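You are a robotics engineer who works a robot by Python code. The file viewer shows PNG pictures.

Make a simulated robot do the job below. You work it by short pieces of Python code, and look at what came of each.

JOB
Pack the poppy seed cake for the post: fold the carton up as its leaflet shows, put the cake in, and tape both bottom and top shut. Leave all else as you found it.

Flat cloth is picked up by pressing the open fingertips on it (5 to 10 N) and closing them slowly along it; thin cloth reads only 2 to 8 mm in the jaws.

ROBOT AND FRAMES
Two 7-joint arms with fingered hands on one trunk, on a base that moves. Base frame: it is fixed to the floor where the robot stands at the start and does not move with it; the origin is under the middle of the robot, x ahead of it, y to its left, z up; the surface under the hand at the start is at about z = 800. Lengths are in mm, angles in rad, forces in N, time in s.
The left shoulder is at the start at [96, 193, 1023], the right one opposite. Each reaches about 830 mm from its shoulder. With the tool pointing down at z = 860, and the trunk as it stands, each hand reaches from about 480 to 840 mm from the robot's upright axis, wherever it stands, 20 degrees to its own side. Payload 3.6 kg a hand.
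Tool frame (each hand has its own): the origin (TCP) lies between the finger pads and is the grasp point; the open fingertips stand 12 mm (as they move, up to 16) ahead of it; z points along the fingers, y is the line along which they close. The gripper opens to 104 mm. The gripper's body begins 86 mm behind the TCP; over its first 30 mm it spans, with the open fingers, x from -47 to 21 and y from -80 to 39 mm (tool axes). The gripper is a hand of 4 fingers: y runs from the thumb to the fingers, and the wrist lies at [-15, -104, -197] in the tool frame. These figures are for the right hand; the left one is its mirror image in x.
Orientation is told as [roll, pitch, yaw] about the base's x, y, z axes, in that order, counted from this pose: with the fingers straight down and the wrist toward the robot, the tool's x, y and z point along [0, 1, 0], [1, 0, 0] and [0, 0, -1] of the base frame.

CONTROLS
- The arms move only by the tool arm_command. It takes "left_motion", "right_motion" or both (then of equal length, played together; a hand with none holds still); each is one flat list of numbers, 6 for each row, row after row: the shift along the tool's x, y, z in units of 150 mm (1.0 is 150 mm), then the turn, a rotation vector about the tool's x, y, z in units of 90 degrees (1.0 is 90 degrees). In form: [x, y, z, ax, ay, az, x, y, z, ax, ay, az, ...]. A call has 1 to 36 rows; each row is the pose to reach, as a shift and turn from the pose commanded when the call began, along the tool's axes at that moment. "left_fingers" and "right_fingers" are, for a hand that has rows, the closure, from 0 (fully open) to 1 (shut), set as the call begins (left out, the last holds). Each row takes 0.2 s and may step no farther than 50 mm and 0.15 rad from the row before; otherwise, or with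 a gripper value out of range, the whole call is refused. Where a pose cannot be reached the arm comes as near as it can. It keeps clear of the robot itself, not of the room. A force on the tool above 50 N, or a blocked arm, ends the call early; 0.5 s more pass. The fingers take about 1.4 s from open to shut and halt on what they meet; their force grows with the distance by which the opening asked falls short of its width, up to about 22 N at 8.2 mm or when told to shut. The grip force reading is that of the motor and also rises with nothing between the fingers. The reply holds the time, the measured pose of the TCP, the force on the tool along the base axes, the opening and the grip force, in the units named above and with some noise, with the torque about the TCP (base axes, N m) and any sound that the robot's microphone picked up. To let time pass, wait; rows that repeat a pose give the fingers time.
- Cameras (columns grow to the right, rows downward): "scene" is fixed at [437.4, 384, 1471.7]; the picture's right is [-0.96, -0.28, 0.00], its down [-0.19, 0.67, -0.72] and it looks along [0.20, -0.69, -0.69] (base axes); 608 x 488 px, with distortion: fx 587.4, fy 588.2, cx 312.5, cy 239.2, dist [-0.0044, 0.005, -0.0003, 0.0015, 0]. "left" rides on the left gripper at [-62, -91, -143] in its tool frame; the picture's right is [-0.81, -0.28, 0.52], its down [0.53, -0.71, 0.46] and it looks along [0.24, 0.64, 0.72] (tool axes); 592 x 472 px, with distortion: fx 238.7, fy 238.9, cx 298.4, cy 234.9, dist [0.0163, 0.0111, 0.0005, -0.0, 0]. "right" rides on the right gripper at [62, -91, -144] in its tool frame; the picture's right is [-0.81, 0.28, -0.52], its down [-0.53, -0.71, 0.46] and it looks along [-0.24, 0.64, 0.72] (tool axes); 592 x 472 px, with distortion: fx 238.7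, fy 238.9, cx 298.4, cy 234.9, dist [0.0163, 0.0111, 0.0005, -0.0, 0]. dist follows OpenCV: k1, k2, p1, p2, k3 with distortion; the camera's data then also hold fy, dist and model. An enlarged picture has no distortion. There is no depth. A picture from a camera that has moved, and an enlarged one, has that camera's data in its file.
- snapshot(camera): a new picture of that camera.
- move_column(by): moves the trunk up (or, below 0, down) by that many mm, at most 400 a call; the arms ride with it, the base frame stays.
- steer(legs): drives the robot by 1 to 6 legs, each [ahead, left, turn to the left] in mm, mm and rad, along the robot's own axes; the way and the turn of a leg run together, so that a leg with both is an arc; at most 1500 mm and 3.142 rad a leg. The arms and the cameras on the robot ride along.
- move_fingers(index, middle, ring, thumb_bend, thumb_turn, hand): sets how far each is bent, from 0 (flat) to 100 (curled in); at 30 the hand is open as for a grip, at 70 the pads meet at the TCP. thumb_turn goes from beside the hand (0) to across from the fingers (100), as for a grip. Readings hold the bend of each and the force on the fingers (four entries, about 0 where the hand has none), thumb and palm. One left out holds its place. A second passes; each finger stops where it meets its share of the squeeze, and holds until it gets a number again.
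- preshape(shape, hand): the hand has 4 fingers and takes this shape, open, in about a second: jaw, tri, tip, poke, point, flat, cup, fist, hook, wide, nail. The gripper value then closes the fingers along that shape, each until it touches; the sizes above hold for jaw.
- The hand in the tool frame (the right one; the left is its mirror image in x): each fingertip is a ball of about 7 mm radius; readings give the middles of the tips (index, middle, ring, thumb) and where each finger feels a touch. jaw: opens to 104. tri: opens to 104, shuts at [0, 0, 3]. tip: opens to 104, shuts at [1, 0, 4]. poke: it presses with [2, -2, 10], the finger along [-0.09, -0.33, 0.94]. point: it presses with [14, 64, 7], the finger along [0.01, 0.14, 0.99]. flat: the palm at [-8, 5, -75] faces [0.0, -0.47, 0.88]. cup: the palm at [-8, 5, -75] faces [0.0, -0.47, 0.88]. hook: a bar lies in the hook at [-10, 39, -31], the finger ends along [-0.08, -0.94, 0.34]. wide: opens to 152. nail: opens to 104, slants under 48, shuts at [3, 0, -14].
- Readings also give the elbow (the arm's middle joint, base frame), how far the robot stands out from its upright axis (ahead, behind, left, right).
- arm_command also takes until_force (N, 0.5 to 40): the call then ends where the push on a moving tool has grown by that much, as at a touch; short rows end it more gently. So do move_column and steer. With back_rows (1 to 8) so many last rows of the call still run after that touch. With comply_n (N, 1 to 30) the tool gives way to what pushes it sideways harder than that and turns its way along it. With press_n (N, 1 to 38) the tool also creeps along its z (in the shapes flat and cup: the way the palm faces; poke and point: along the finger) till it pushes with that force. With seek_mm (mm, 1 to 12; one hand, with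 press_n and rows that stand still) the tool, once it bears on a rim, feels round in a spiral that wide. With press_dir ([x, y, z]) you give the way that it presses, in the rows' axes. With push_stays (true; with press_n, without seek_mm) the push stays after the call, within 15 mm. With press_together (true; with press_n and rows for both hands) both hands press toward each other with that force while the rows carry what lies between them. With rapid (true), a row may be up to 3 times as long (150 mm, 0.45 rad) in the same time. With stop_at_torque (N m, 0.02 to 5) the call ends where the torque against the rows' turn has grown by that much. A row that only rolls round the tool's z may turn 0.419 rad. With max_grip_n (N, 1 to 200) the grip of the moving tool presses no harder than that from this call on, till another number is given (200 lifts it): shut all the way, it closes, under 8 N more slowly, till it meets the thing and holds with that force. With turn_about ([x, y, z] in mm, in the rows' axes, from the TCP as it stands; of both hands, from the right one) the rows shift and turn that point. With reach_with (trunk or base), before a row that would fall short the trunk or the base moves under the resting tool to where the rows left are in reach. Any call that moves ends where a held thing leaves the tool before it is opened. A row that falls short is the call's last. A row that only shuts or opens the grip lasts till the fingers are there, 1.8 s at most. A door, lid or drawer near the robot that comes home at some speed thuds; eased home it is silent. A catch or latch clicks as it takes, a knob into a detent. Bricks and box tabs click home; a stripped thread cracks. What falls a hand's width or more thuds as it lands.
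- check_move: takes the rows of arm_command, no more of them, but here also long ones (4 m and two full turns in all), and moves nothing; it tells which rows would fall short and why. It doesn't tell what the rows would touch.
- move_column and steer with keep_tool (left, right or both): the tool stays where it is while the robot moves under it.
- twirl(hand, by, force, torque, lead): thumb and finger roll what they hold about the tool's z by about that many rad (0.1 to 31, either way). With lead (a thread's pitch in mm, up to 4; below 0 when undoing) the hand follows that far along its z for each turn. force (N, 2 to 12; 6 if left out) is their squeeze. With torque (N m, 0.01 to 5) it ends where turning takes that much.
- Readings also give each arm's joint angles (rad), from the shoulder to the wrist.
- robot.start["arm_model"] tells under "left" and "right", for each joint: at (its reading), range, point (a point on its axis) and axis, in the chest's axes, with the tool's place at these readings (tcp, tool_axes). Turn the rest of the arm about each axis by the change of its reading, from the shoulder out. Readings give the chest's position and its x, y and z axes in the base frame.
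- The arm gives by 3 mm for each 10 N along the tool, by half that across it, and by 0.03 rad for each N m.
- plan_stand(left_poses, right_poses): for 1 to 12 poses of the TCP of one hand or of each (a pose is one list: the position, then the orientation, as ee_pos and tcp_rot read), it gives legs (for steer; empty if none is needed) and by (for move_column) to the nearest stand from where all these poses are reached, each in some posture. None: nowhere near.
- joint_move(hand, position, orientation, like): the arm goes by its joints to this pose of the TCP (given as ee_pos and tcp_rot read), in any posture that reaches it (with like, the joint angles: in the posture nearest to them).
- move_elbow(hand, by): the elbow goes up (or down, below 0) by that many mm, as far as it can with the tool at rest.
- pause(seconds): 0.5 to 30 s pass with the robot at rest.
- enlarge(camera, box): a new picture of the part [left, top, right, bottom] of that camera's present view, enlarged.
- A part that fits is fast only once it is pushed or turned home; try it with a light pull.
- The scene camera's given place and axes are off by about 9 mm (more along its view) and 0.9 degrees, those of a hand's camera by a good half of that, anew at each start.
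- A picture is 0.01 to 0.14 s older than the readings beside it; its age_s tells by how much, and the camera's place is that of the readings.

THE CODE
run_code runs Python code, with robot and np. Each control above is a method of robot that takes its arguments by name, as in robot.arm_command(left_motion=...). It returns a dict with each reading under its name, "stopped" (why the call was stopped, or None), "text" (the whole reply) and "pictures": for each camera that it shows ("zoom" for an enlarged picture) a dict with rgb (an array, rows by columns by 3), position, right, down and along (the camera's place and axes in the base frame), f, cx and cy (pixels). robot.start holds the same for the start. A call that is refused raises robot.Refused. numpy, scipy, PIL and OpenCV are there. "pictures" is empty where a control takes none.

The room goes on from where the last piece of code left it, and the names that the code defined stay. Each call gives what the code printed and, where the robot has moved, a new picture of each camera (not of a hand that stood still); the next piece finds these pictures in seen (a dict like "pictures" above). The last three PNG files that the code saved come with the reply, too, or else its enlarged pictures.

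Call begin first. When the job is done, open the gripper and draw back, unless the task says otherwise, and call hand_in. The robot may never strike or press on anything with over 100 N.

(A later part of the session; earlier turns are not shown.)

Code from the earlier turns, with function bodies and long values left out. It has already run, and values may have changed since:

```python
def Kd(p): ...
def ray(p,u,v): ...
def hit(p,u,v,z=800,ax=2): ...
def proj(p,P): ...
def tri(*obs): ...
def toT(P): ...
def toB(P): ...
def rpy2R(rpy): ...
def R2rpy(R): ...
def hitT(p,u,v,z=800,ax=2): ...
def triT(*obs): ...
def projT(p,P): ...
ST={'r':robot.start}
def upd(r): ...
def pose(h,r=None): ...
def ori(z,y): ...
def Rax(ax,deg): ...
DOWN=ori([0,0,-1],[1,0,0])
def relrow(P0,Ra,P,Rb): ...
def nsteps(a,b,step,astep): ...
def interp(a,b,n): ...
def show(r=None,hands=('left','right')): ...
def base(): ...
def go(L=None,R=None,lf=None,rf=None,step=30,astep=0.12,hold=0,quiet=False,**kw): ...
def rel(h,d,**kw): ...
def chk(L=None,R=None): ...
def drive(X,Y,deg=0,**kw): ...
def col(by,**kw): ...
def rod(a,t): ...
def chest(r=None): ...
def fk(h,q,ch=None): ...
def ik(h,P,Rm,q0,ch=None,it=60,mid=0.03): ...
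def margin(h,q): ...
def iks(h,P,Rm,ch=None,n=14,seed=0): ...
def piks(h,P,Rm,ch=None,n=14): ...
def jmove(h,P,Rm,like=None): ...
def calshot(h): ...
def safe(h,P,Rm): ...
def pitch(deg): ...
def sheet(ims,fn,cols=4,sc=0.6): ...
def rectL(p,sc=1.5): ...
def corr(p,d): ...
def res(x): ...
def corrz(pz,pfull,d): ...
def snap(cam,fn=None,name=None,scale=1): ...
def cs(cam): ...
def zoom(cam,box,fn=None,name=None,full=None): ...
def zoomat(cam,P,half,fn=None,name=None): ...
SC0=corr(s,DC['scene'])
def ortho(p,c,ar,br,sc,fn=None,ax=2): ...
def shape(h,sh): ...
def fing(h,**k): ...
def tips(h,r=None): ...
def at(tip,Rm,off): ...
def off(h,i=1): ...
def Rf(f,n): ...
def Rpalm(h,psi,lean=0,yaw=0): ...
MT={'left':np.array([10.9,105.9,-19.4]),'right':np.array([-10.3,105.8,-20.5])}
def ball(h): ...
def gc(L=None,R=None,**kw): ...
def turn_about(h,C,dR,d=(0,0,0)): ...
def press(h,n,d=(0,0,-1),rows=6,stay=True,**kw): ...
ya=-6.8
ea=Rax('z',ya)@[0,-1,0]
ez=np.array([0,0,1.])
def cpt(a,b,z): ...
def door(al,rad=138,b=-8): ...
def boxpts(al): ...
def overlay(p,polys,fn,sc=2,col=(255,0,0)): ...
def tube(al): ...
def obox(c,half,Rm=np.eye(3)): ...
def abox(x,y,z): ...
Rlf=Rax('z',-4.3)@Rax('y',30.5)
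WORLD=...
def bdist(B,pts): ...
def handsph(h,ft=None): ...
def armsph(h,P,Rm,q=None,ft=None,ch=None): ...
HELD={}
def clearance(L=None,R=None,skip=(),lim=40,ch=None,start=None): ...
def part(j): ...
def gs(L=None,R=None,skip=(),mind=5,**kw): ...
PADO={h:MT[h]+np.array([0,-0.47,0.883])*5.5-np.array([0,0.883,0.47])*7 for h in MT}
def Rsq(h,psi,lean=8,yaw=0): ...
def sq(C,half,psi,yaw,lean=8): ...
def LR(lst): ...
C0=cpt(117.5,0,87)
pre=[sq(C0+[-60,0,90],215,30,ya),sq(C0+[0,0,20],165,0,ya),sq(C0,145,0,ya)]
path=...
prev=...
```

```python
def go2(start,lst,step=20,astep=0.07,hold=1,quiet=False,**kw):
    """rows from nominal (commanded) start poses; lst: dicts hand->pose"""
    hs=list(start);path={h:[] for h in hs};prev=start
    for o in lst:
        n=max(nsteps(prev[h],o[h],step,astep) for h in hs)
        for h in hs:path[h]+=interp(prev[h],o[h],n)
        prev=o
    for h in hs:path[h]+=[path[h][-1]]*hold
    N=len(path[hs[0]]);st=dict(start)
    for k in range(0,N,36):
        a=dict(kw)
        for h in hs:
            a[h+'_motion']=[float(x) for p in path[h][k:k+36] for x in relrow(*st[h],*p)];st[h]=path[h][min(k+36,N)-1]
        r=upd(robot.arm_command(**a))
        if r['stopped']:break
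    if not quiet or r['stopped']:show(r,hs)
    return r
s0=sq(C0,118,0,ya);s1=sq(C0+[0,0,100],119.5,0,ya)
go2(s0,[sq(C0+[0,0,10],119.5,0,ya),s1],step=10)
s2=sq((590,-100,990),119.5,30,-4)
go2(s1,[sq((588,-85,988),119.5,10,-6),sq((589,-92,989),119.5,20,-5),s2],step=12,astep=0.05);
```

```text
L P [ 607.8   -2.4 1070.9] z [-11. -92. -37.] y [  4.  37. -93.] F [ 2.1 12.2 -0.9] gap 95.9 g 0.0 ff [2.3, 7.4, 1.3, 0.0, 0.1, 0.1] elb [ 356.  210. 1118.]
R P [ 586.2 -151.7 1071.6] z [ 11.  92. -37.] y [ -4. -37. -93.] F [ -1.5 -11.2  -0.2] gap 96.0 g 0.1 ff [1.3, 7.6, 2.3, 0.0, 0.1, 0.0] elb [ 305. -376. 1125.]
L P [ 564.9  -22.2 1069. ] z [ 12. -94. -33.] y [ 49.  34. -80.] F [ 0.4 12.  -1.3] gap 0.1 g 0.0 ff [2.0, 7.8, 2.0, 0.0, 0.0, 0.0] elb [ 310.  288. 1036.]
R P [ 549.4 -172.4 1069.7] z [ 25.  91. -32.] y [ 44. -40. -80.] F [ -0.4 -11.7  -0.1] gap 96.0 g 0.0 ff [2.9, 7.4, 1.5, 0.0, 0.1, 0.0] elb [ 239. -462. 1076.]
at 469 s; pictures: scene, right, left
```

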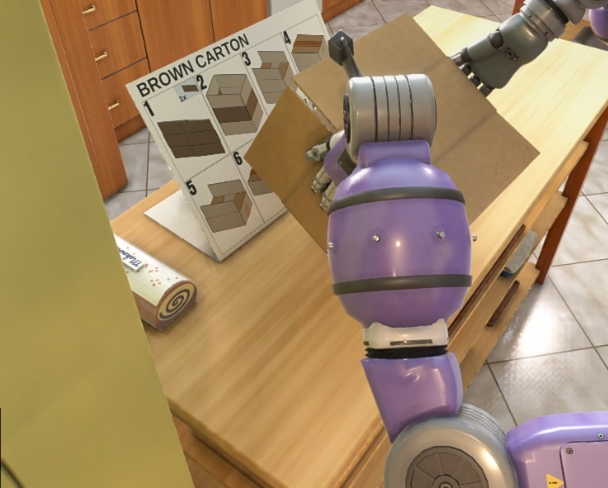

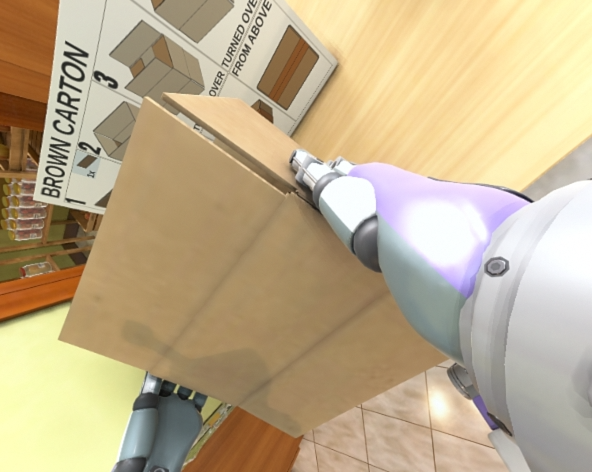

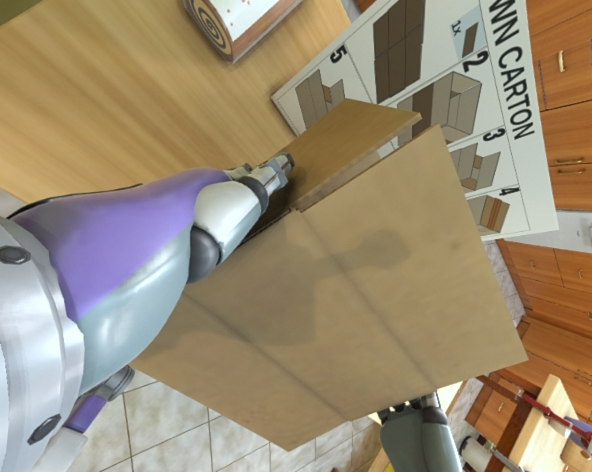

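```python
lst=[sq((590+5*i/6,-100-30*i/6,990),119.5,30+10*i,-4+4*i/6) for i in range(1,7)]
c=chk(**LR(lst))
r=go2(s2,lst,step=12,astep=0.05);s3=lst[-1];print(r['left_joint angles'],r['right_joint angles'])
def stand(C,yaw,al=90,zs=(-136,-50,50,136)):
    a=np.radians(al);u=Rax('z',yaw)@[0,-1,0];v=Rax('z',yaw)@[np.sin(a),-np.cos(a),0]
    q=[np.array(C,float)+i*124*u+j*86*v for i,j in ((-1,-1),(1,-1),(1,1),(-1,1))]
    return [[p_+[0,0,z] for p_ in q+q[:1]] for z in zs]+[[p_+[0,0,zs[0]],p_+[0,0,zs[-1]]] for p_ in q]
overlay(snap('scene'),stand((595,-130,990),0),'a.png',1.5);overlay(snap('right'),stand((595,-130,990),0),'b.png',1.5);
```

```text
every row is in reach
left fingertips at the last pose, as now bent (base frame): [[548.0, -218.0, 1013.0], [557.0, -222.0, 991.0], [548.0, -219.0, 969.0], [511.0, -192.0, 1042.0]]
right fingertips at the last pose, as now bent (base frame): [[472.0, -437.0, 1010.0], [483.0, -439.0, 989.0], [474.0, -436.0, 965.0], [427.0, -429.0, 1039.0]]
L P [ 512.2  -55.9 1000.4] z [ 37. -93.  -1.] y [93. 37.  0.] F [0.6 9.7 0.1] gap 0.1 g 0.0 ff [3.3, 6.7, 0.1, 0.1, 0.1, 0.0] elb [155. 285. 886.]
R P [ 509.4 -205.5 1001.8] z [37. 93. -0.] y [ 93. -37.  -0.] F [ -0.6 -10.5  -0.3] gap 0.1 g 0.0 ff [2.9, 7.1, 0.1, 0.0, 0.0, 0.1] elb [  89. -494.  968.]
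[0.757, 0.557, -0.508, 2.169, 0.007, -0.546, 2.159] [0.864, 0.941, -0.565, 2.016, 0.527, -0.143, 2.016]
at 474 s; pictures: scene, right, left, a.png, b.png
```

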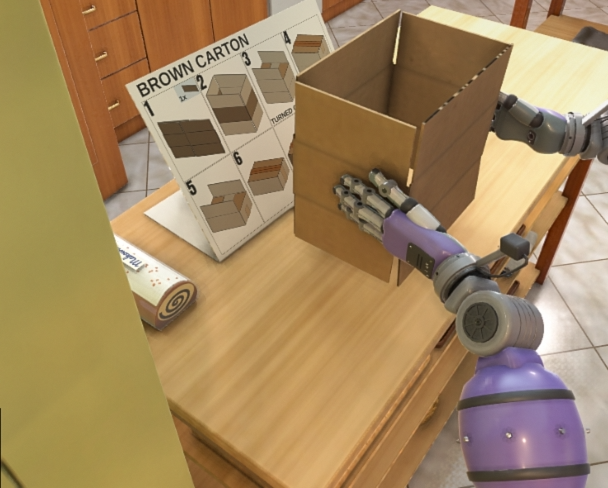

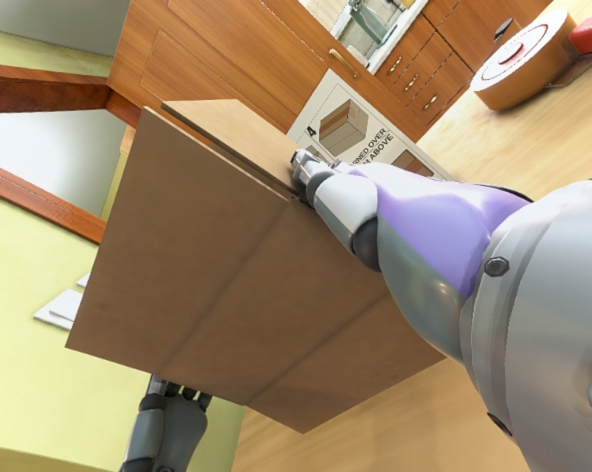

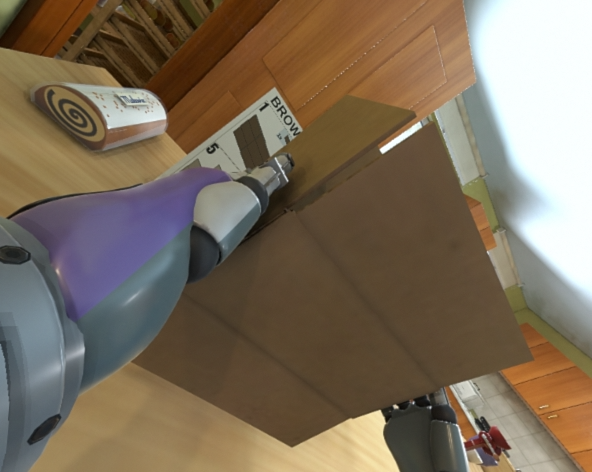

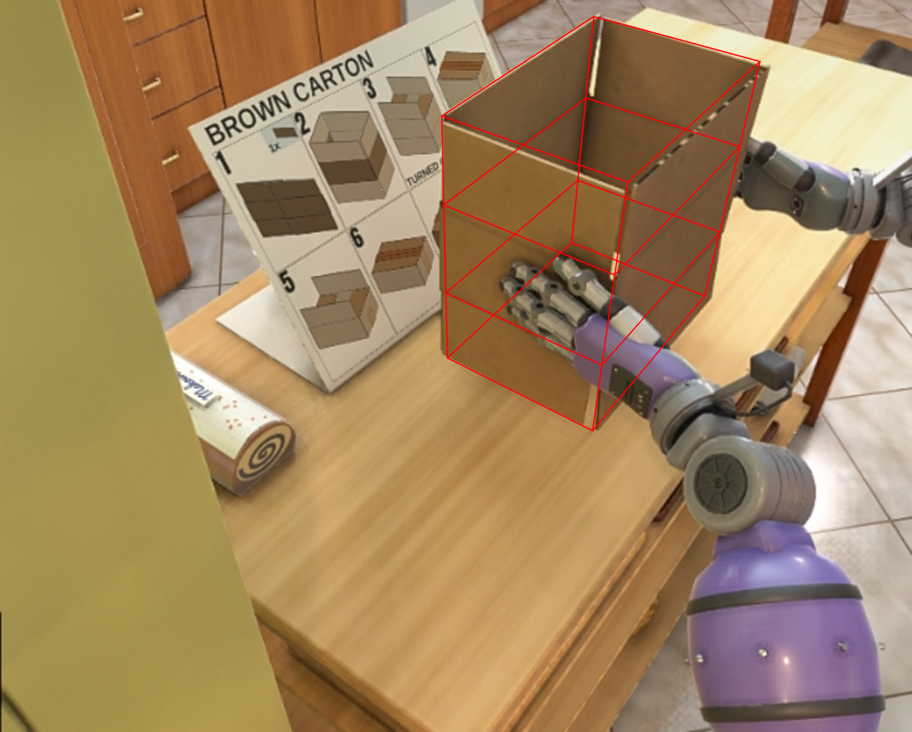

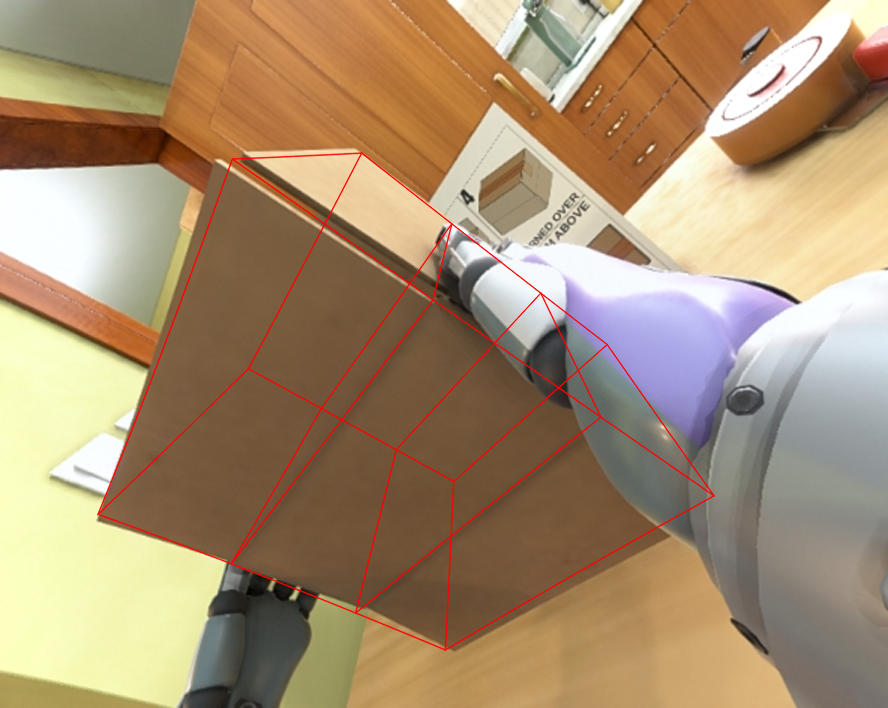

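```python
s4=sq((595,-130,945),119.5,90,0);go2(s3,[s4],step=8,quiet=True)
s5=sq((595,-130,935),119.5,90,0);r=go2(s4,[s5],step=1.5,hold=3)
s6=sq((595,-130,935),134,90,0);s7=sq((595,-130,940),160,90,0);go2(s5,[s6],step=2.5,quiet=True);go2(s6,[s7],step=8)
overlay(snap('scene'),stand((595,-130,937),0),'a.png',1.5);
```

```text
L P [513.9 -54.6 945.2] z [ 37. -93.  -1.] y [93. 37.  1.] F [ 0.  10.1  1.9] gap 0.1 g 0.0 ff [1.2, 8.6, 0.5, 0.0, 0.0, 0.1] elb [128. 275. 867.]
R P [ 510.5 -206.7  946.9] z [37. 93. -0.] y [ 93. -37.   0.] F [  0.5 -11.3   0.4] gap 0.1 g 0.1 ff [3.0, 7.4, 0.0, 0.0, 0.0, 0.0] elb [  82. -480.  948.]
L P [511.2 -20.3 951.4] z [ 34. -94.   0.] y [94. 34. -0.] F [ 0.2 -0.3  0.3] gap 0.1 g 0.1 ff [0.0, 0.0, 0.0, 0.0, 0.0, 0.0] elb [124. 310. 890.]
R P [ 507.3 -240.4  952.9] z [34. 94.  0.] y [ 94. -34.   0.] F [ 0.9  0.2 -1. ] gap 96.0 g 0.0 ff [0.0, 0.0, 0.0, 0.0, 0.0, 0.1] elb [  83. -510.  987.]
at 482 s; pictures: scene, right, left, a.png
```

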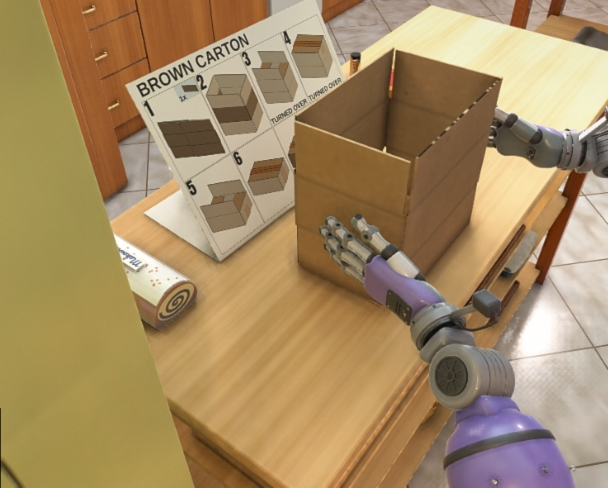

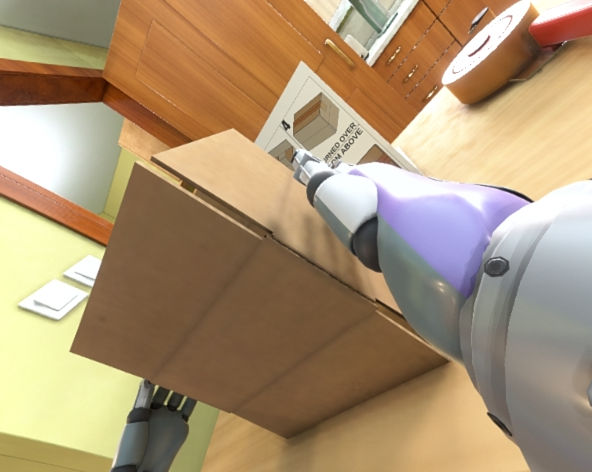

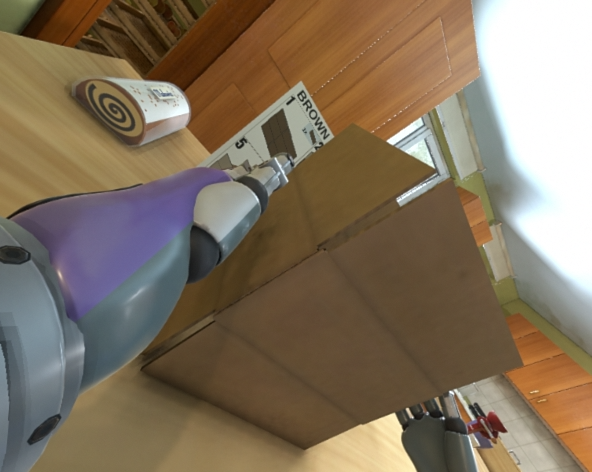

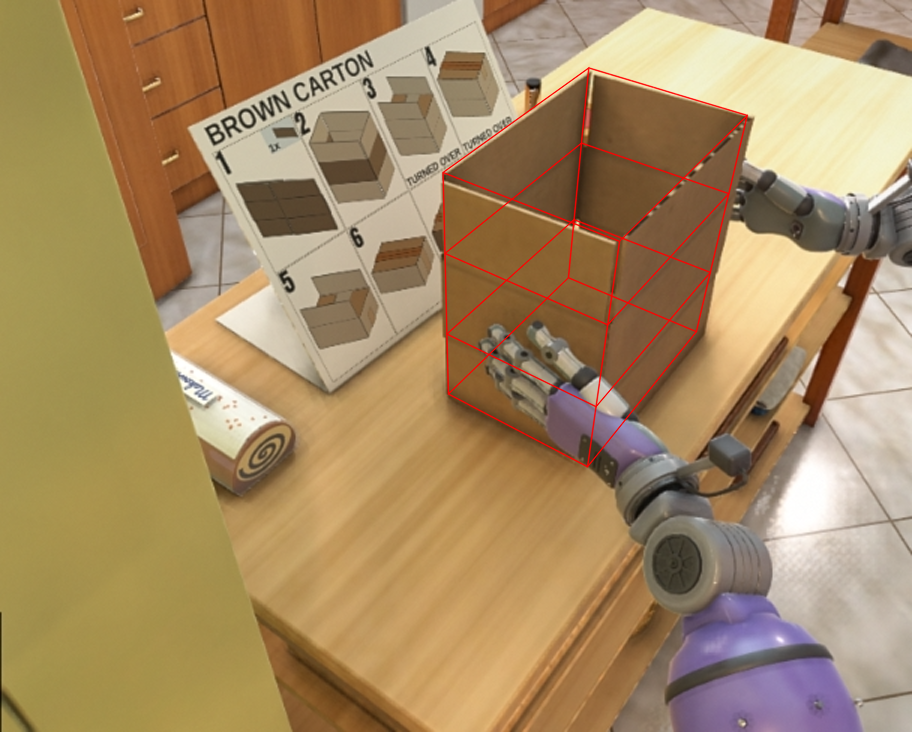

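```python
BC=np.array([595,-130,937.]);WORLD['carton']=obox(BC,(90,127,138))
o=sq((560,-130,1000),215,75,0)
gs(L=[o['left'],((480,130,1100),Rax('z',-5)@Rax('x',-30)@pitch(20)),((470,140,1120),Rax('z',-40)@pitch(5))],R=[o['right'],((470,-400,1100),Rax('z',5)@Rax('x',30)@pitch(20)),((470,-410,1120),Rax('z',40)@pitch(5))])
col(90)
drive(40,-130,0,keep_tool='both');show();print(ST['r']['left_joint angles'],ST['r']['right_joint angles'])
```

```text
clear: all > 40
Traceback (most recent call last):
  File "code83", line 3, in <module>
    gs(L=[o['left'],((480,130,1100),Rax('z',-5)@Rax('x',-30)@pitch(20)),((470,140,1120),Rax('z',-40)@pitch(5))],R=[o['right'],((470,-400,1100),Rax('z',5)@Rax('x',30)@pitch(20)),((470,-410,1120),Rax('z',40)@pitch(5))])
    ~~^^^^^^^^^^^^^^^^^^^^^^^^^^^^^^^^^^^^^^^^^^^^^^^^^^^^^^^^^^^^^^^^^^^^^^^^^^^^^^^^^^^^^^^^^^^^^^^^^^^^^^^^^^^^^^^^^^^^^^^^^^^^^^^^^^^^^^^^^^^^^^^^^^^^^^^^^^^^^^^^^^^^^^^^^^^^^^^^^^^^^^^^^^^^^^^^^^^^^^^^^^^^^^^^^^^
  File "code77", line 58, in gs
    return gc(L=L,R=R,**kw)
  File "code49", line 14, in gc
    raise RuntimeError(t.split('fingertips at')[0])
RuntimeError: right hand would fall short: row 2, 3 (row 2: joint 3, 7 at its end (1 is at the shoulder); short by 105.0 mm and 0.908 rad; another posture of the arm reaches the last pose; with reach_with the robot looks for a place from which the rows are in reach)
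left
at 482 s; pictures: scene
```

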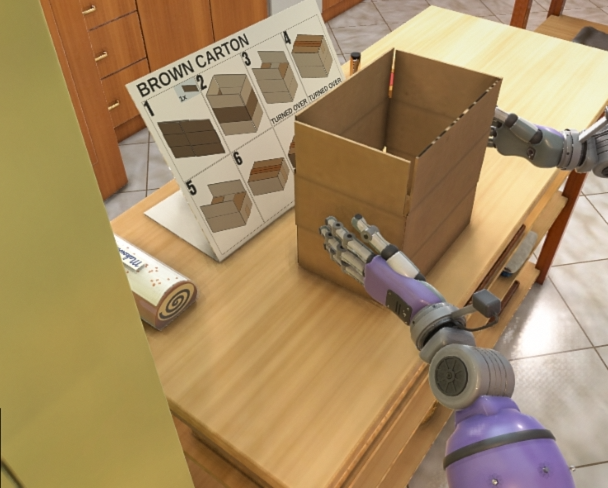

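```python
print(ST['r']['left_joint angles'],ST['r']['right_joint angles'])
o1=sq((580,-130,945),185,60,0);o2=sq((560,-130,990),215,45,0)
wl=[o1['left'],o2['left'],((490,120,1090),Rax('x',-25)@pitch(0)),((490,140,1120),Rax('z',-40)@pitch(0))]
wr=[o1['right'],o2['right'],((490,-390,1090),Rax('x',25)@pitch(0)),((490,-410,1120),Rax('z',40)@pitch(0))]
gs(L=wl,R=wr)
col(90)
drive(40,-130,0,keep_tool='both');show();print(ST['r']['left_joint angles'],ST['r']['right_joint angles'])
```

```text
[0.639, 0.641, -0.457, 2.065, 0.026, -0.291, 2.168] [0.902, 1.035, -0.738, 1.843, 0.557, 0.143, 2.019]
clear: {('left', 'carton'): (38, 1, 'finger'), ('right', 'carton'): (38, 1, 'finger')}
L P [ 491.3  140.3 1119.7] z [  -0.   -0. -100.] y [ 77. -64.   0.] F [-1.   0.1  1.1] gap 0.1 g 0.1 ff [0.0, 0.1, 0.0, 0.0, 0.0, 0.1] elb [ 264.  366. 1123.]
R P [ 492.  -409.  1119.2] z [  -1.    0. -100.] y [77. 64. -0.] F [-0.3 -0.4  0.5] gap 96.0 g 0.1 ff [0.0, 0.1, 0.0, 0.0, 0.0, 0.1] elb [ 186. -508. 1150.]
base T [-36.7 -43.8] heading rel -4.8 chest [  -5.3  -48.3 1247.4] trunk [-467.0, 69.0] out [662.0, 260.0, 494.0, 498.0]
base T [  37.  -134.3] heading rel 0.1 chest [  71.1 -131.8 1247.1] trunk [-467.0, 69.0] out [560.0, 260.0, 533.0, 527.0]
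L P [ 491.2  140.8 1210. ] z [   0.   -0. -100.] y [ 77. -64.   0.] F [-0.3  0.8 -0.2] gap 0.1 g 0.0 ff [0.0, 0.0, 0.1, 0.1, 0.0, 0.0] elb [ 257.  323. 1196.]
R P [ 491.  -410.4 1209.8] z [  -0.   -0. -100.] y [77. 64. -0.] F [ 0.4 -0.6  0.2] gap 96.0 g 0.1 ff [0.0, 0.0, 0.0, 0.1, 0.0, 0.0] elb [ 260. -583. 1190.]
[1.496, 1.037, -0.372, 1.88, 1.574, -1.761, 0.01] [1.478, 1.004, -0.332, 1.861, 1.548, -1.798, -0.007]
at 494 s; pictures: scene, right, left
```

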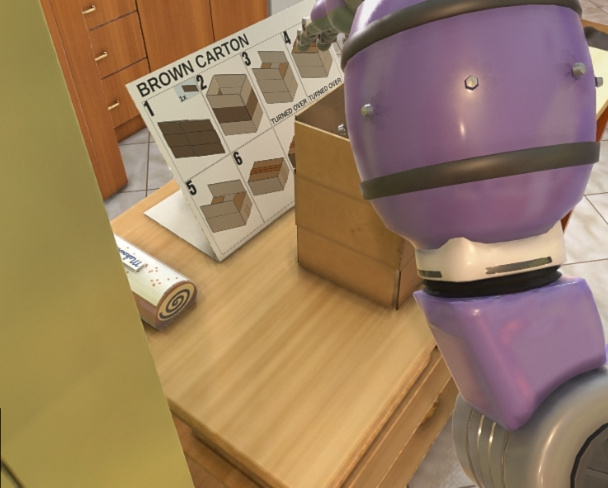

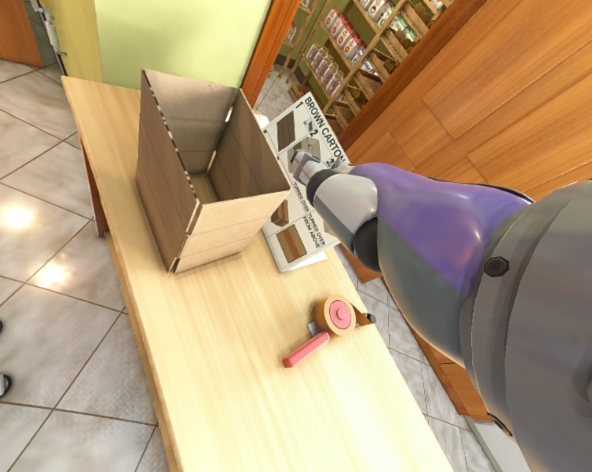

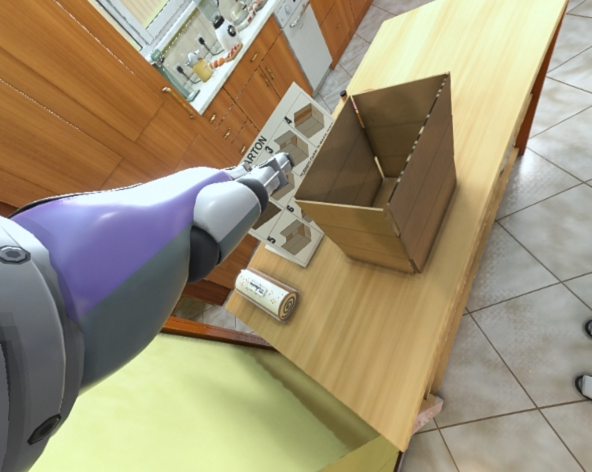

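```python
def minor(th,C,zh,yaw=0,r=62,out=9,pit=None):
    o={};t=np.radians(th);pit=-22*max(0,th)/120 if pit is None else pit
    for h,sg in (('left',1),('right',-1)):
        e=Rax('z',yaw)@[0,sg,0];Rm=Rax('z',yaw-sg*86)@pitch(pit)
        tp=np.array([C[0],C[1],zh])+e*(122-r*np.sin(t)+out*np.cos(t))+ez*(r*np.cos(t)+out*np.sin(t))
        o[h]=(at(tp,Rm,MT[h]),Rm)
    return o
def majors(C,zh,yaw=0):
    for nm,sg in (('majN',-1),('majF',1)):WORLD[nm]=obox(np.array([C[0],C[1],zh+45])+Rax('z',yaw)@[sg*86,0,0],(2,122,45),Rax('z',yaw))
majors(BC,984)
m0=minor(0,BC,984,out=35);up={h:(m0[h][0]+[0,0,70],m0[h][1]) for h in m0}
full=[up,m0]+[minor(t,BC,984) for t in range(0,121,20)]
clearance(**LR(full),skip=('carton',));c=chk(**LR(full))
gs(**LR([up,m0]))
r=go2(m0,[minor(t,BC,984) for t in range(0,61,10)],step=5,hold=3);print(tips('left')[1],tips('right')[1])
```

```text
clear: {('left', 'majN'): (21, 7, 'thumb'), ('right', 'majN'): (23, 7, 'thumb')}
every row is in reach
left fingertips at the last pose, as now bent (base frame): [[514.0, -254.0, 968.0], [534.0, -268.0, 960.0], [556.0, -268.0, 968.0], [494.0, -220.0, 1004.0]]
right fingertips at the last pose, as now bent (base frame): [[470.0, -385.0, 967.0], [493.0, -387.0, 959.0], [511.0, -401.0, 966.0], [432.0, -398.0, 1003.0]]
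clear: {('left', 'carton'): (22, 2, 'finger'), ('right', 'carton'): (23, 2, 'finger')}
L P [ 578.3  131.9 1025.8] z [  -0.   -0. -100.] y [   7. -100.    0.] F [-0.2  0.2 -0.8] gap 0.1 g 0.1 ff [0.1, 0.1, 0.1, 0.1, 0.1, 0.1] elb [ 308.  262. 1139.]
R P [ 576.8 -390.8 1024.9] z [  -0.   -0. -100.] y [  7. 100.  -0.] F [0.4 0.3 0.7] gap 96.0 g 0.0 ff [0.0, 0.0, 0.0, 0.0, 0.1, 0.0] elb [ 310. -521. 1132.]
L P [ 575.4   50.2 1025.5] z [ -1.  18. -98.] y [  7. -98. -18.] F [0.9 1.2 3. ] gap 0.1 g 0.1 ff [0.0, 3.2, 0.0, 0.1, 0.0, 0.0] elb [ 335.  226. 1137.]
R P [ 576.  -308.4 1023.8] z [ -1. -18. -98.] y [  8.  98. -18.] F [-0.2 -1.8  3. ] gap 96.0 g 0.0 ff [0.1, 2.8, 0.1, 0.0, 0.1, 0.0] elb [ 336. -480. 1134.]
[ 594.2  -58.8 1026.5] [ 595.7 -199.2 1027. ]
at 502 s; pictures: scene, right, left
```

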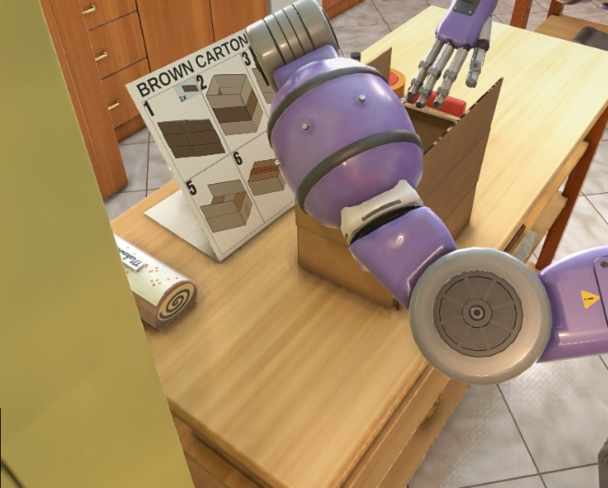

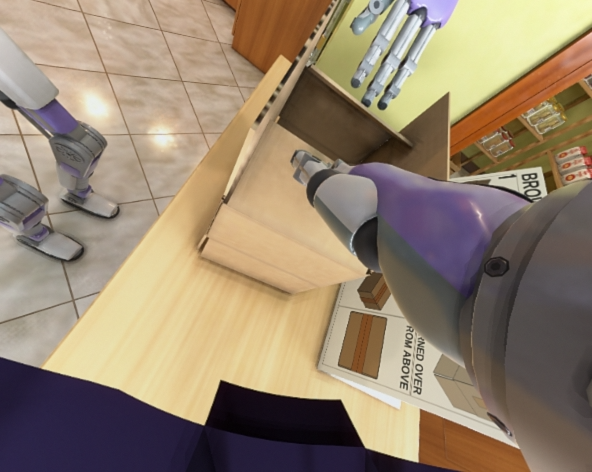

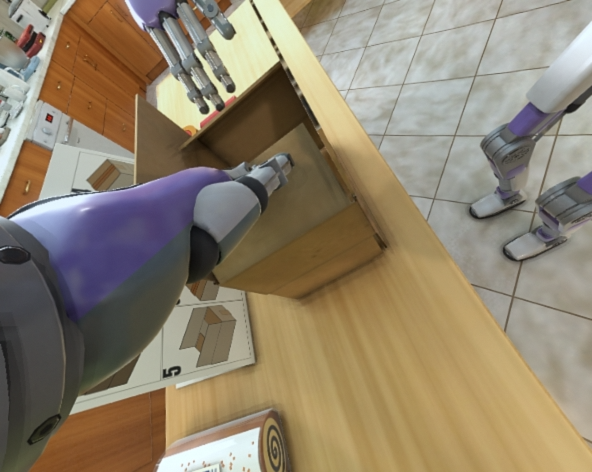

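```python
prev=minor(60,BC,984)
for seg in ((70,80,90),(100,110),(121,)):
    lst=[minor(t,BC,984) for t in seg];r=go2(prev,lst,step=5,hold=3,until_force=8);prev=lst[-1]
    if r['stopped']:break
a=snap('right','a.png')
if not r['stopped']:
    lst=[minor(t,BC,984) for t in (110,95,80,65)];end={h:(lst[-1][h][0]+[0,20*(1 if h=='left' else -1),70],lst[-1][h][1]) for h in prev}
    r=go2(prev,lst+[end],step=8,hold=2)
```

```text
L P [ 577.5   35.4 1005.8] z [ -1.  27. -96.] y [  7. -96. -27.] F [-1.   0.8  4.2] gap 0.1 g 0.0 ff [0.0, 4.0, 0.0, 0.1, 0.0, 0.0] elb [ 343.  211. 1135.]
R P [ 577.1 -295.5 1005.1] z [ -1. -27. -96.] y [  7.  96. -27.] F [1.7 0.7 3.1] gap 96.0 g 0.0 ff [0.0, 4.0, 0.1, 0.0, 0.0, 0.0] elb [ 345. -468. 1129.]
L P [575.3  33.6 990.8] z [ -2.  34. -94.] y [  7. -94. -34.] F [-1.1  0.3  2.2] gap 0.1 g 0.1 ff [0.1, 2.2, 0.0, 0.0, 0.0, 0.0] elb [ 344.  206. 1130.]
R P [ 576.8 -294.4  990. ] z [ -2. -33. -94.] y [  7.  94. -33.] F [1.1 0.5 3. ] gap 96.0 g 0.0 ff [0.1, 2.8, 0.0, 0.1, 0.0, 0.0] elb [ 344. -462. 1129.]
L P [575.4  37.  982.3] z [ -2.  37. -93.] y [  7. -93. -37.] F [-0.4  0.8  3.9] gap 0.1 g 0.0 ff [0.0, 2.9, 0.0, 0.0, 0.0, 0.0] elb [ 348.  201. 1133.]
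R P [ 577.8 -297.6  981.7] z [ -2. -37. -93.] y [  7.  93. -37.] F [0.5 0.4 3. ] gap 96.0 g 0.1 ff [0.0, 3.0, 0.0, 0.1, 0.1, 0.0] elb [ 347. -460. 1130.]
L P [ 575.9   65.4 1092.1] z [ -2.  20. -98.] y [  6. -98. -21.] F [ 0.2 -0.  -0.1] gap 0.1 g 0.0 ff [0.0, 0.0, 0.0, 0.0, 0.1, 0.0] elb [ 345.  227. 1178.]
R P [ 578.1 -326.2 1089.4] z [ -1. -21. -98.] y [  7.  98. -21.] F [-0.2 -0.5  0.4] gap 96.0 g 0.1 ff [0.0, 0.0, 0.1, 0.1, 0.0, 0.1] elb [ 349. -490. 1173.]
at 511 s; pictures: scene, right, left, a.png
```

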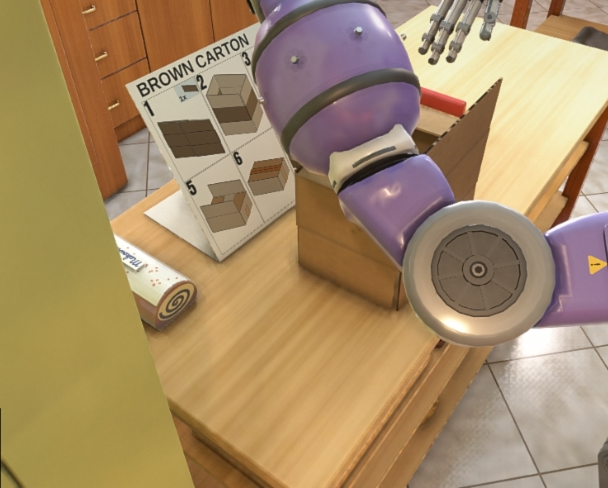

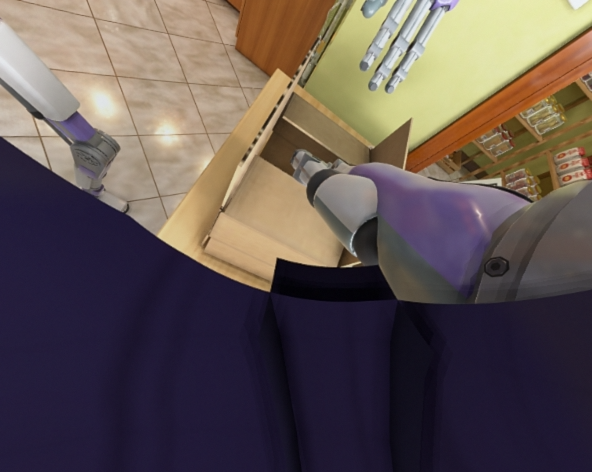

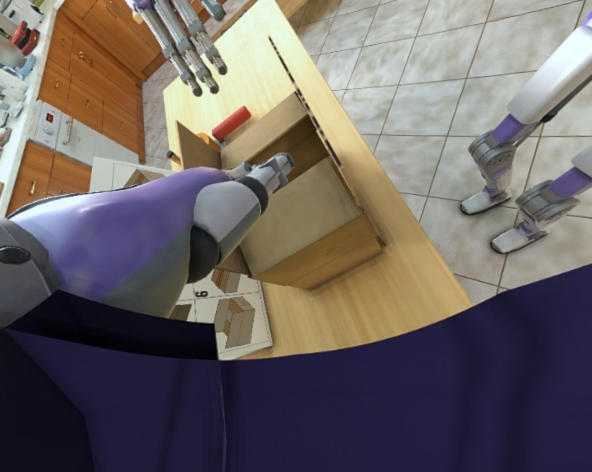

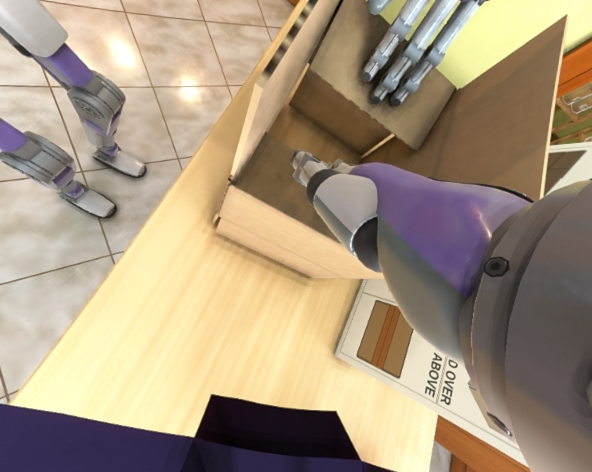

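```python
gs(L=((530,60,1170),Rax('z',-40)@pitch(0)),R=((530,-320,1170),Rax('z',40)@pitch(0)))
a=zoomat('left',(595,-130,990),110,'a.png');b=zoomat('right',(595,-130,990),110,'b.png')
```

```text
clear: {('left', 'carton'): (27, 1, 'finger'), ('right', 'carton'): (24, 1, 'finger')}
L P [ 529.8   59.5 1168.8] z [   0.   -0. -100.] y [ 77. -64.   0.] F [-0.   0.1  0.2] gap 0.1 g 0.2 ff [0.1, 0.0, 0.0, 0.0, 0.0, 0.1] elb [ 294.  290. 1181.]
R P [ 529.5 -319.1 1169.2] z [  -0.    0. -100.] y [77. 64. -0.] F [-0.7  0.6  0.6] gap 96.0 g 0.0 ff [0.0, 0.0, 0.0, 0.0, 0.0, 0.1] elb [ 297. -547. 1175.]
at 513 s; pictures: scene, right, left, a.png, b.png
```

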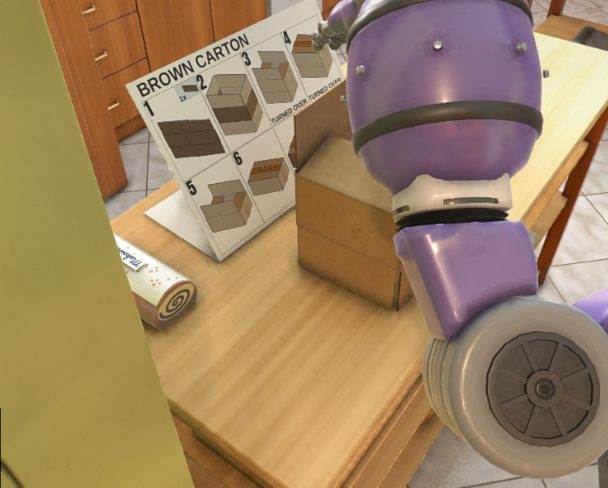

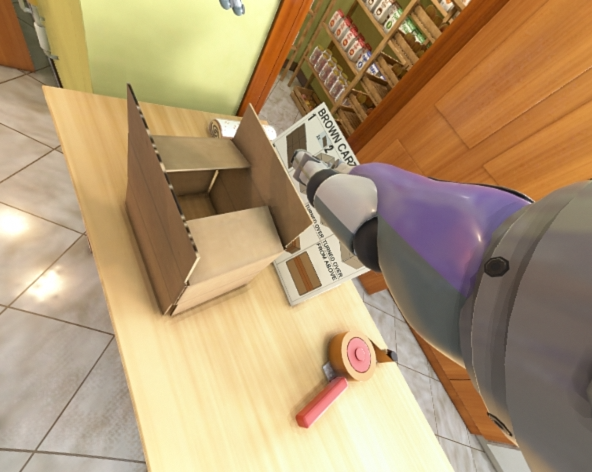

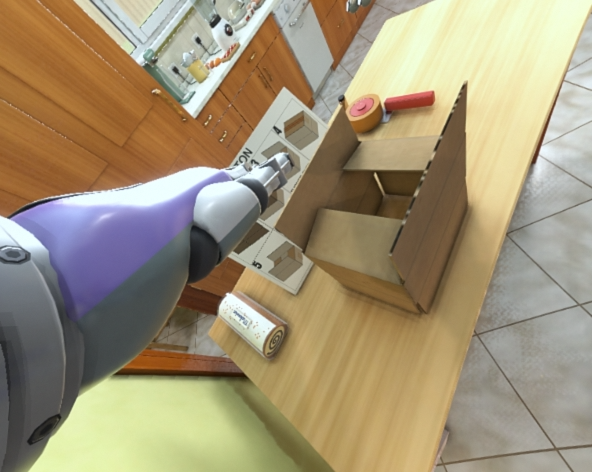

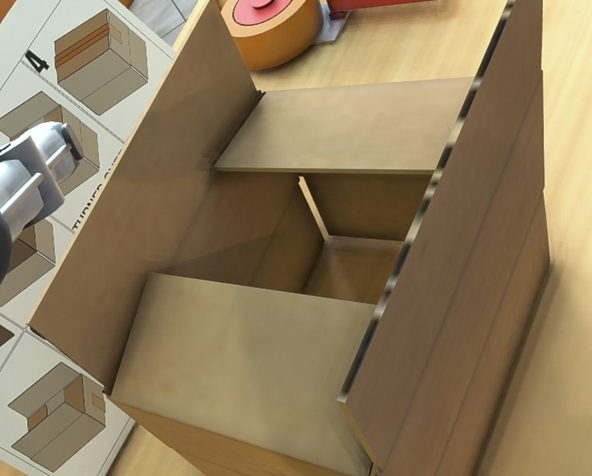

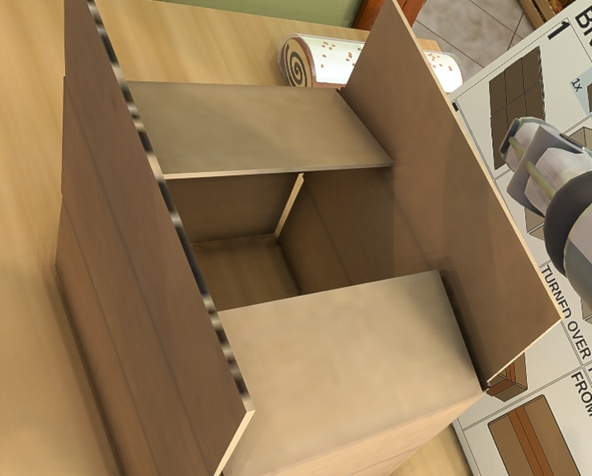

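```python
print('L minor tip far',triT((a,150,272),(b,391,162)),'hinge far',triT((a,111,394),(b,336,89)))
print('R minor tip far',triT((a,215,167),(b,439,271)),'hinge far',triT((a,263,92),(b,483,391)))
pl=cs('left');pr=cs('right')
print('near major L',triT((pl,390,256),(pr,129,85)),'R',triT((pl,467,81),(pr,199,257)))
print('far major L',triT((pl,275,227),(pr,251,104)),'R',triT((pl,342,104),(pr,311,225)))
print('cake',triT((pl,276,341),(SC0,177,300)))
```

```text
L minor tip far (array([ 678.1,  -84.1, 1002.2]), [0.5, 0.5]) hinge far (array([676.5,  -2.2, 983.6]), [1.2, 1.2])
R minor tip far (array([ 672.9, -172.5, 1000.5]), [1.9, 1.9]) hinge far (array([ 677.3, -254.4,  983.1]), [0.5, 0.5])
near major L (array([ 506.2,  -11.4, 1067.9]), [1.0, 1.0]) R (array([ 503.9, -255.7, 1071. ]), [2.0, 2.0])
far major L (array([ 684.4,   -6.2, 1069.5]), [2.5, 2.5]) R (array([ 679. , -251.5, 1071.3]), [1.3, 1.3])
cake (array([758.9, 180.2, 828.4]), [2.1, 2.1])
at 513 s; pictures: none, as the robot has not moved
```

```python
BC=np.array([592.5,-129,937.]);majors(BC,984);WORLD['carton']=obox(BC,(90,127,138))
mm=lambda t,**k:minor(t,BC,983,pit=-8-26*(t-60)/77,**k)
m0=mm(62);up={h:(m0[h][0]+[0,0,80],m0[h][1]) for h in m0}
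full=[up,m0]+[mm(t) for t in (80,100,120,137)]
clearance(**LR(full),skip=('carton',));c=chk(**LR(full))
gc(**LR([up,m0]),quiet=True)
lst=[mm(t) for t in (75,90,105,115,125,137)]
r=go2(m0,lst,step=5,hold=3,until_force=9);print(tips('left')[1],tips('right')[1])
if not r['stopped']:
    back=[mm(t) for t in (125,110,95,80,62)]
    r=go2(lst[-1],back+[up],step=9,hold=1,quiet=True)
    gs(L=((530,60,1170),Rax('z',-40)@pitch(0)),R=((530,-320,1170),Rax('z',40)@pitch(0)),quiet=True)
    a=zoomat('left',(595,-130,990),110,'a.png');b=zoomat('right',(595,-130,990),110,'b.png')
```

```text
clear: {('left', 'majN'): (21, 3, 'thumb'), ('right', 'majN'): (23, 3, 'thumb')}
every row is in reach
left fingertips at the last pose, as now bent (base frame): [[515.0, -243.0, 952.0], [536.0, -255.0, 943.0], [557.0, -258.0, 951.0], [493.0, -217.0, 993.0]]
right fingertips at the last pose, as now bent (base frame): [[464.0, -392.0, 953.0], [486.0, -395.0, 944.0], [504.0, -408.0, 952.0], [429.0, -397.0, 994.0]]
L P [573.4  42.6 987.4] z [ -3.  55. -83.] y [  5. -83. -56.] F [-0.1 -0.9  3.8] gap 0.1 g 0.0 ff [0.0, 3.6, 0.1, 0.0, 0.0, 0.1] elb [ 362.  188. 1149.]
R P [ 574.1 -299.2  986.7] z [ -3. -55. -84.] y [  6.  83. -55.] F [0.5 2.9 3.3] gap 96.0 g 0.0 ff [0.0, 2.4, 1.7, 0.0, 0.1, 0.0] elb [ 364. -449. 1150.]
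[590.9 -57.3 945.9] [ 591.7 -199.8  944.7]
clear: {('left', 'carton'): (35, 1, 'finger'), ('right', 'carton'): (35, 1, 'finger')}
at 525 s; pictures: scene, a.png, b.png
```

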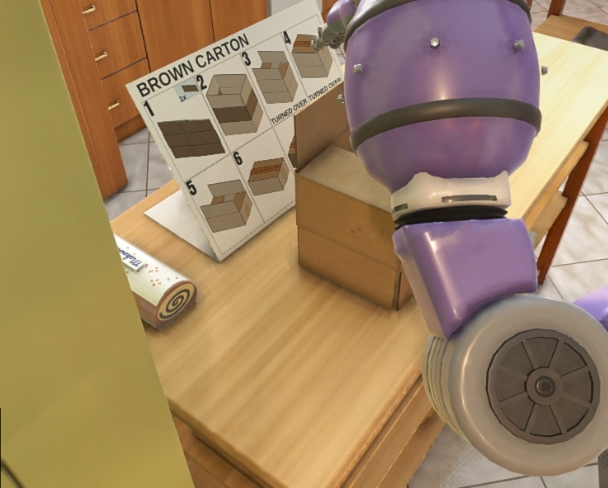

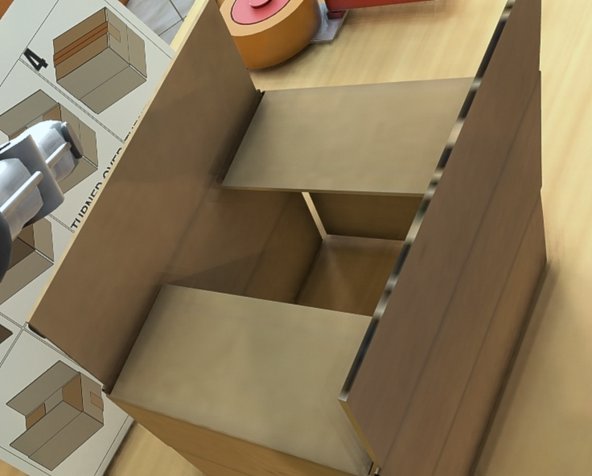

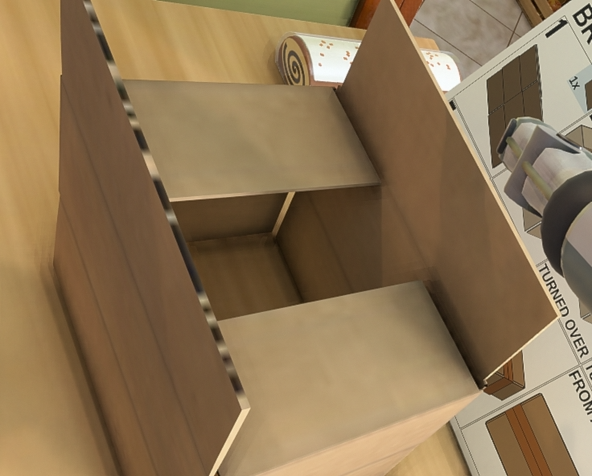

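```python
print('L minor tip far',triT((a,163,285),(b,380,182)),'R',triT((a,222,186),(b,421,281)))
fing('left',index=30,middle=31,ring=31);upd(robot.pause(seconds=1));print(ST['r']['left_fingertips'])
ojl=np.array([11,58.5,4.])
def major(th,C,zh,yaw=0,extra=0):
    t=np.radians(th);Rz=Rax('z',yaw);c=np.array([C[0],C[1],zh]);o={}
    r=67;out=9+2*np.sin(t)+extra;Rm=Rz@DOWN
    o['left']=(at(c+Rz@[85-r*np.sin(t)+out*np.cos(t),14,r*np.cos(t)+out*np.sin(t)],Rm,ojl),Rm)
    r=64;out=9-1.5*np.sin(t)+extra;Rm=Rz@Rax('z',30)@pitch(8)
    o['right']=(at(c+Rz@[-85+r*np.sin(t)-out*np.cos(t),-14,r*np.cos(t)+out*np.sin(t)],Rm,MT['right']),Rm)
    return o
M0=major(0,BC,985,-0.7,18);Mup={'left':(M0['left'][0]+[0,0,70],M0['left'][1]),'right':(M0['right'][0]+[-10,-30,30],M0['right'][1])}
arc=[major(t,BC,985,-0.7) for t in range(0,91,10)]
clearance(**LR([Mup,M0]));clearance(**LR([Mup,M0]+arc),skip=('carton','majN','majF'));c=chk(**LR([Mup,M0]+arc))
```

```text
L minor tip far (array([678.4, -85.5, 982.9]), [0.0, 0.0]) R (array([ 671.4, -168.8,  983.9]), [0.4, 0.4])
[[-6.3, 58.2, 2.2], [10.4, 57.7, 3.7], [27.9, 57.9, 0.2], [-40.8, 55.8, -46.7]]
clear: {('left', 'carton'): (14, 2, 'finger'), ('left', 'majF'): (16, 2, 'finger'), ('right', 'carton'): (10, 2, 'finger'), ('right', 'majN'): (12, 2, 'finger')}
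clear: {('both', 'arms'): (25, 12, 'finger/finger')}
right hand would fall short: row 1, 2, 3, 4 (row 1: joint 4 at its end (1 is at the shoulder); short by 72.0 mm and 0.087 rad; another posture of the arm reaches the last pose; with reach_with the robot looks for a place from which the rows are in reach)
left fingertips at the last pose, as now bent (base frame): [[526.0, -337.0, 995.0], [532.0, -321.0, 994.0], [538.0, -305.0, 998.0], [511.0, -369.0, 1045.0]]
right fingertips at the last pose, as now bent (base frame): [[474.0, -312.0, 996.0], [488.0, -332.0, 992.0], [483.0, -355.0, 996.0], [428.0, -290.0, 1013.0]]
at 528 s; pictures: scene, left
```

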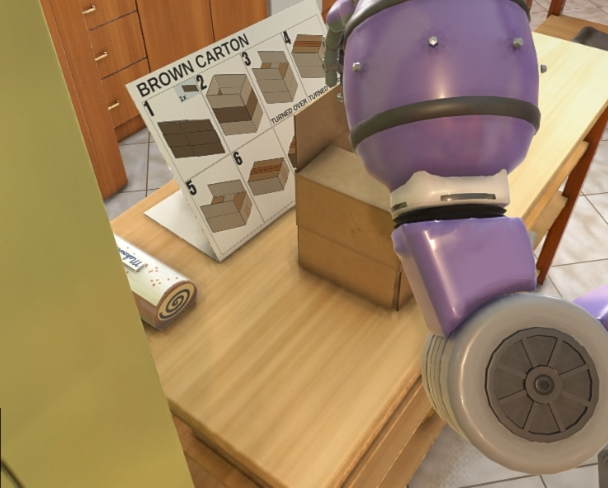

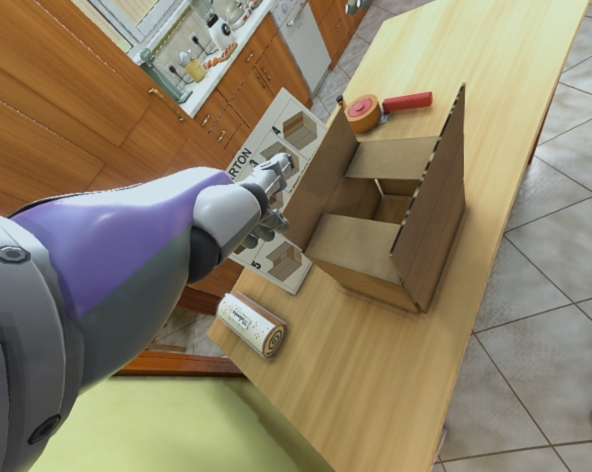

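```python
drive(-40,-125,-8,keep_tool='both')
o=clearance(**LR([Mup,M0]));c=chk(**LR([Mup,M0]+arc))
if 'every row' in c['text']:
    gs(**LR([Mup,M0]))
    r=go2(M0,arc[:5],step=4,hold=3,until_force=8);print(tips('left')[:3].ravel(),tips('right')[:3].ravel())
```

```text
base T [ -40.7 -120.5] heading rel -8.5 chest [  -5.6 -125.6 1246.9] trunk [-467.0, 70.0] out [692.0, 260.0, 506.0, 406.0]
clear: {('left', 'carton'): (14, 2, 'finger'), ('left', 'majF'): (16, 2, 'finger'), ('right', 'carton'): (10, 2, 'finger'), ('right', 'majN'): (12, 2, 'finger')}
every row is in reach
left fingertips at the last pose, as now bent (base frame): [[526.0, -335.0, 998.0], [532.0, -319.0, 997.0], [538.0, -304.0, 1001.0], [512.0, -367.0, 1048.0]]
right fingertips at the last pose, as now bent (base frame): [[474.0, -312.0, 995.0], [488.0, -332.0, 992.0], [483.0, -355.0, 996.0], [429.0, -290.0, 1013.0]]
clear: {('left', 'carton'): (14, 2, 'finger'), ('left', 'majF'): (16, 2, 'finger'), ('right', 'carton'): (10, 2, 'finger'), ('right', 'majN'): (12, 2, 'finger')}
L P [ 645.8 -127.7 1056.6] z [   0.   -0. -100.] y [100.  -2.   0.] F [ 0.9 -0.2  0.4] gap 45.6 g 0.0 ff [0.0, 0.1, 0.0, 0.0, 0.0, 0.0] elb [ 344.   84. 1170.]
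R P [ 387.3 -182.3 1012. ] z [ 12.   6. -99.] y [86. 49. 14.] F [-0.   0.1  0.1] gap 96.0 g 0.0 ff [0.0, 0.0, 0.0, 0.1, 0.0, 0.0] elb [ 176. -493. 1063.]
L P [ 583.5 -126.6 1050.3] z [   1.   -0. -100.] y [100.  -1.   1.] F [3.2 0.  3. ] gap 46.6 g 1.6 ff [1.9, 2.9, 0.0, 0.0, 0.0, 0.1] elb [ 331.  117. 1141.]
R P [ 448.2 -184.1 1006.3] z [ 13.   7. -99.] y [86. 49. 15.] F [-5.1  0.   0.8] gap 96.0 g 0.0 ff [0.1, 4.6, 0.1, 0.1, 0.0, 0.1] elb [ 192. -481. 1074.]
[ 644.4 -130.5 1049.6  643.8 -115.2 1047.2  641.7  -99.4 1050.6] [ 521.7 -128.8 1044.6  542.5 -141.8 1042.7  545.8 -165.9 1044.9]
at 539 s; pictures: scene, right, left
```

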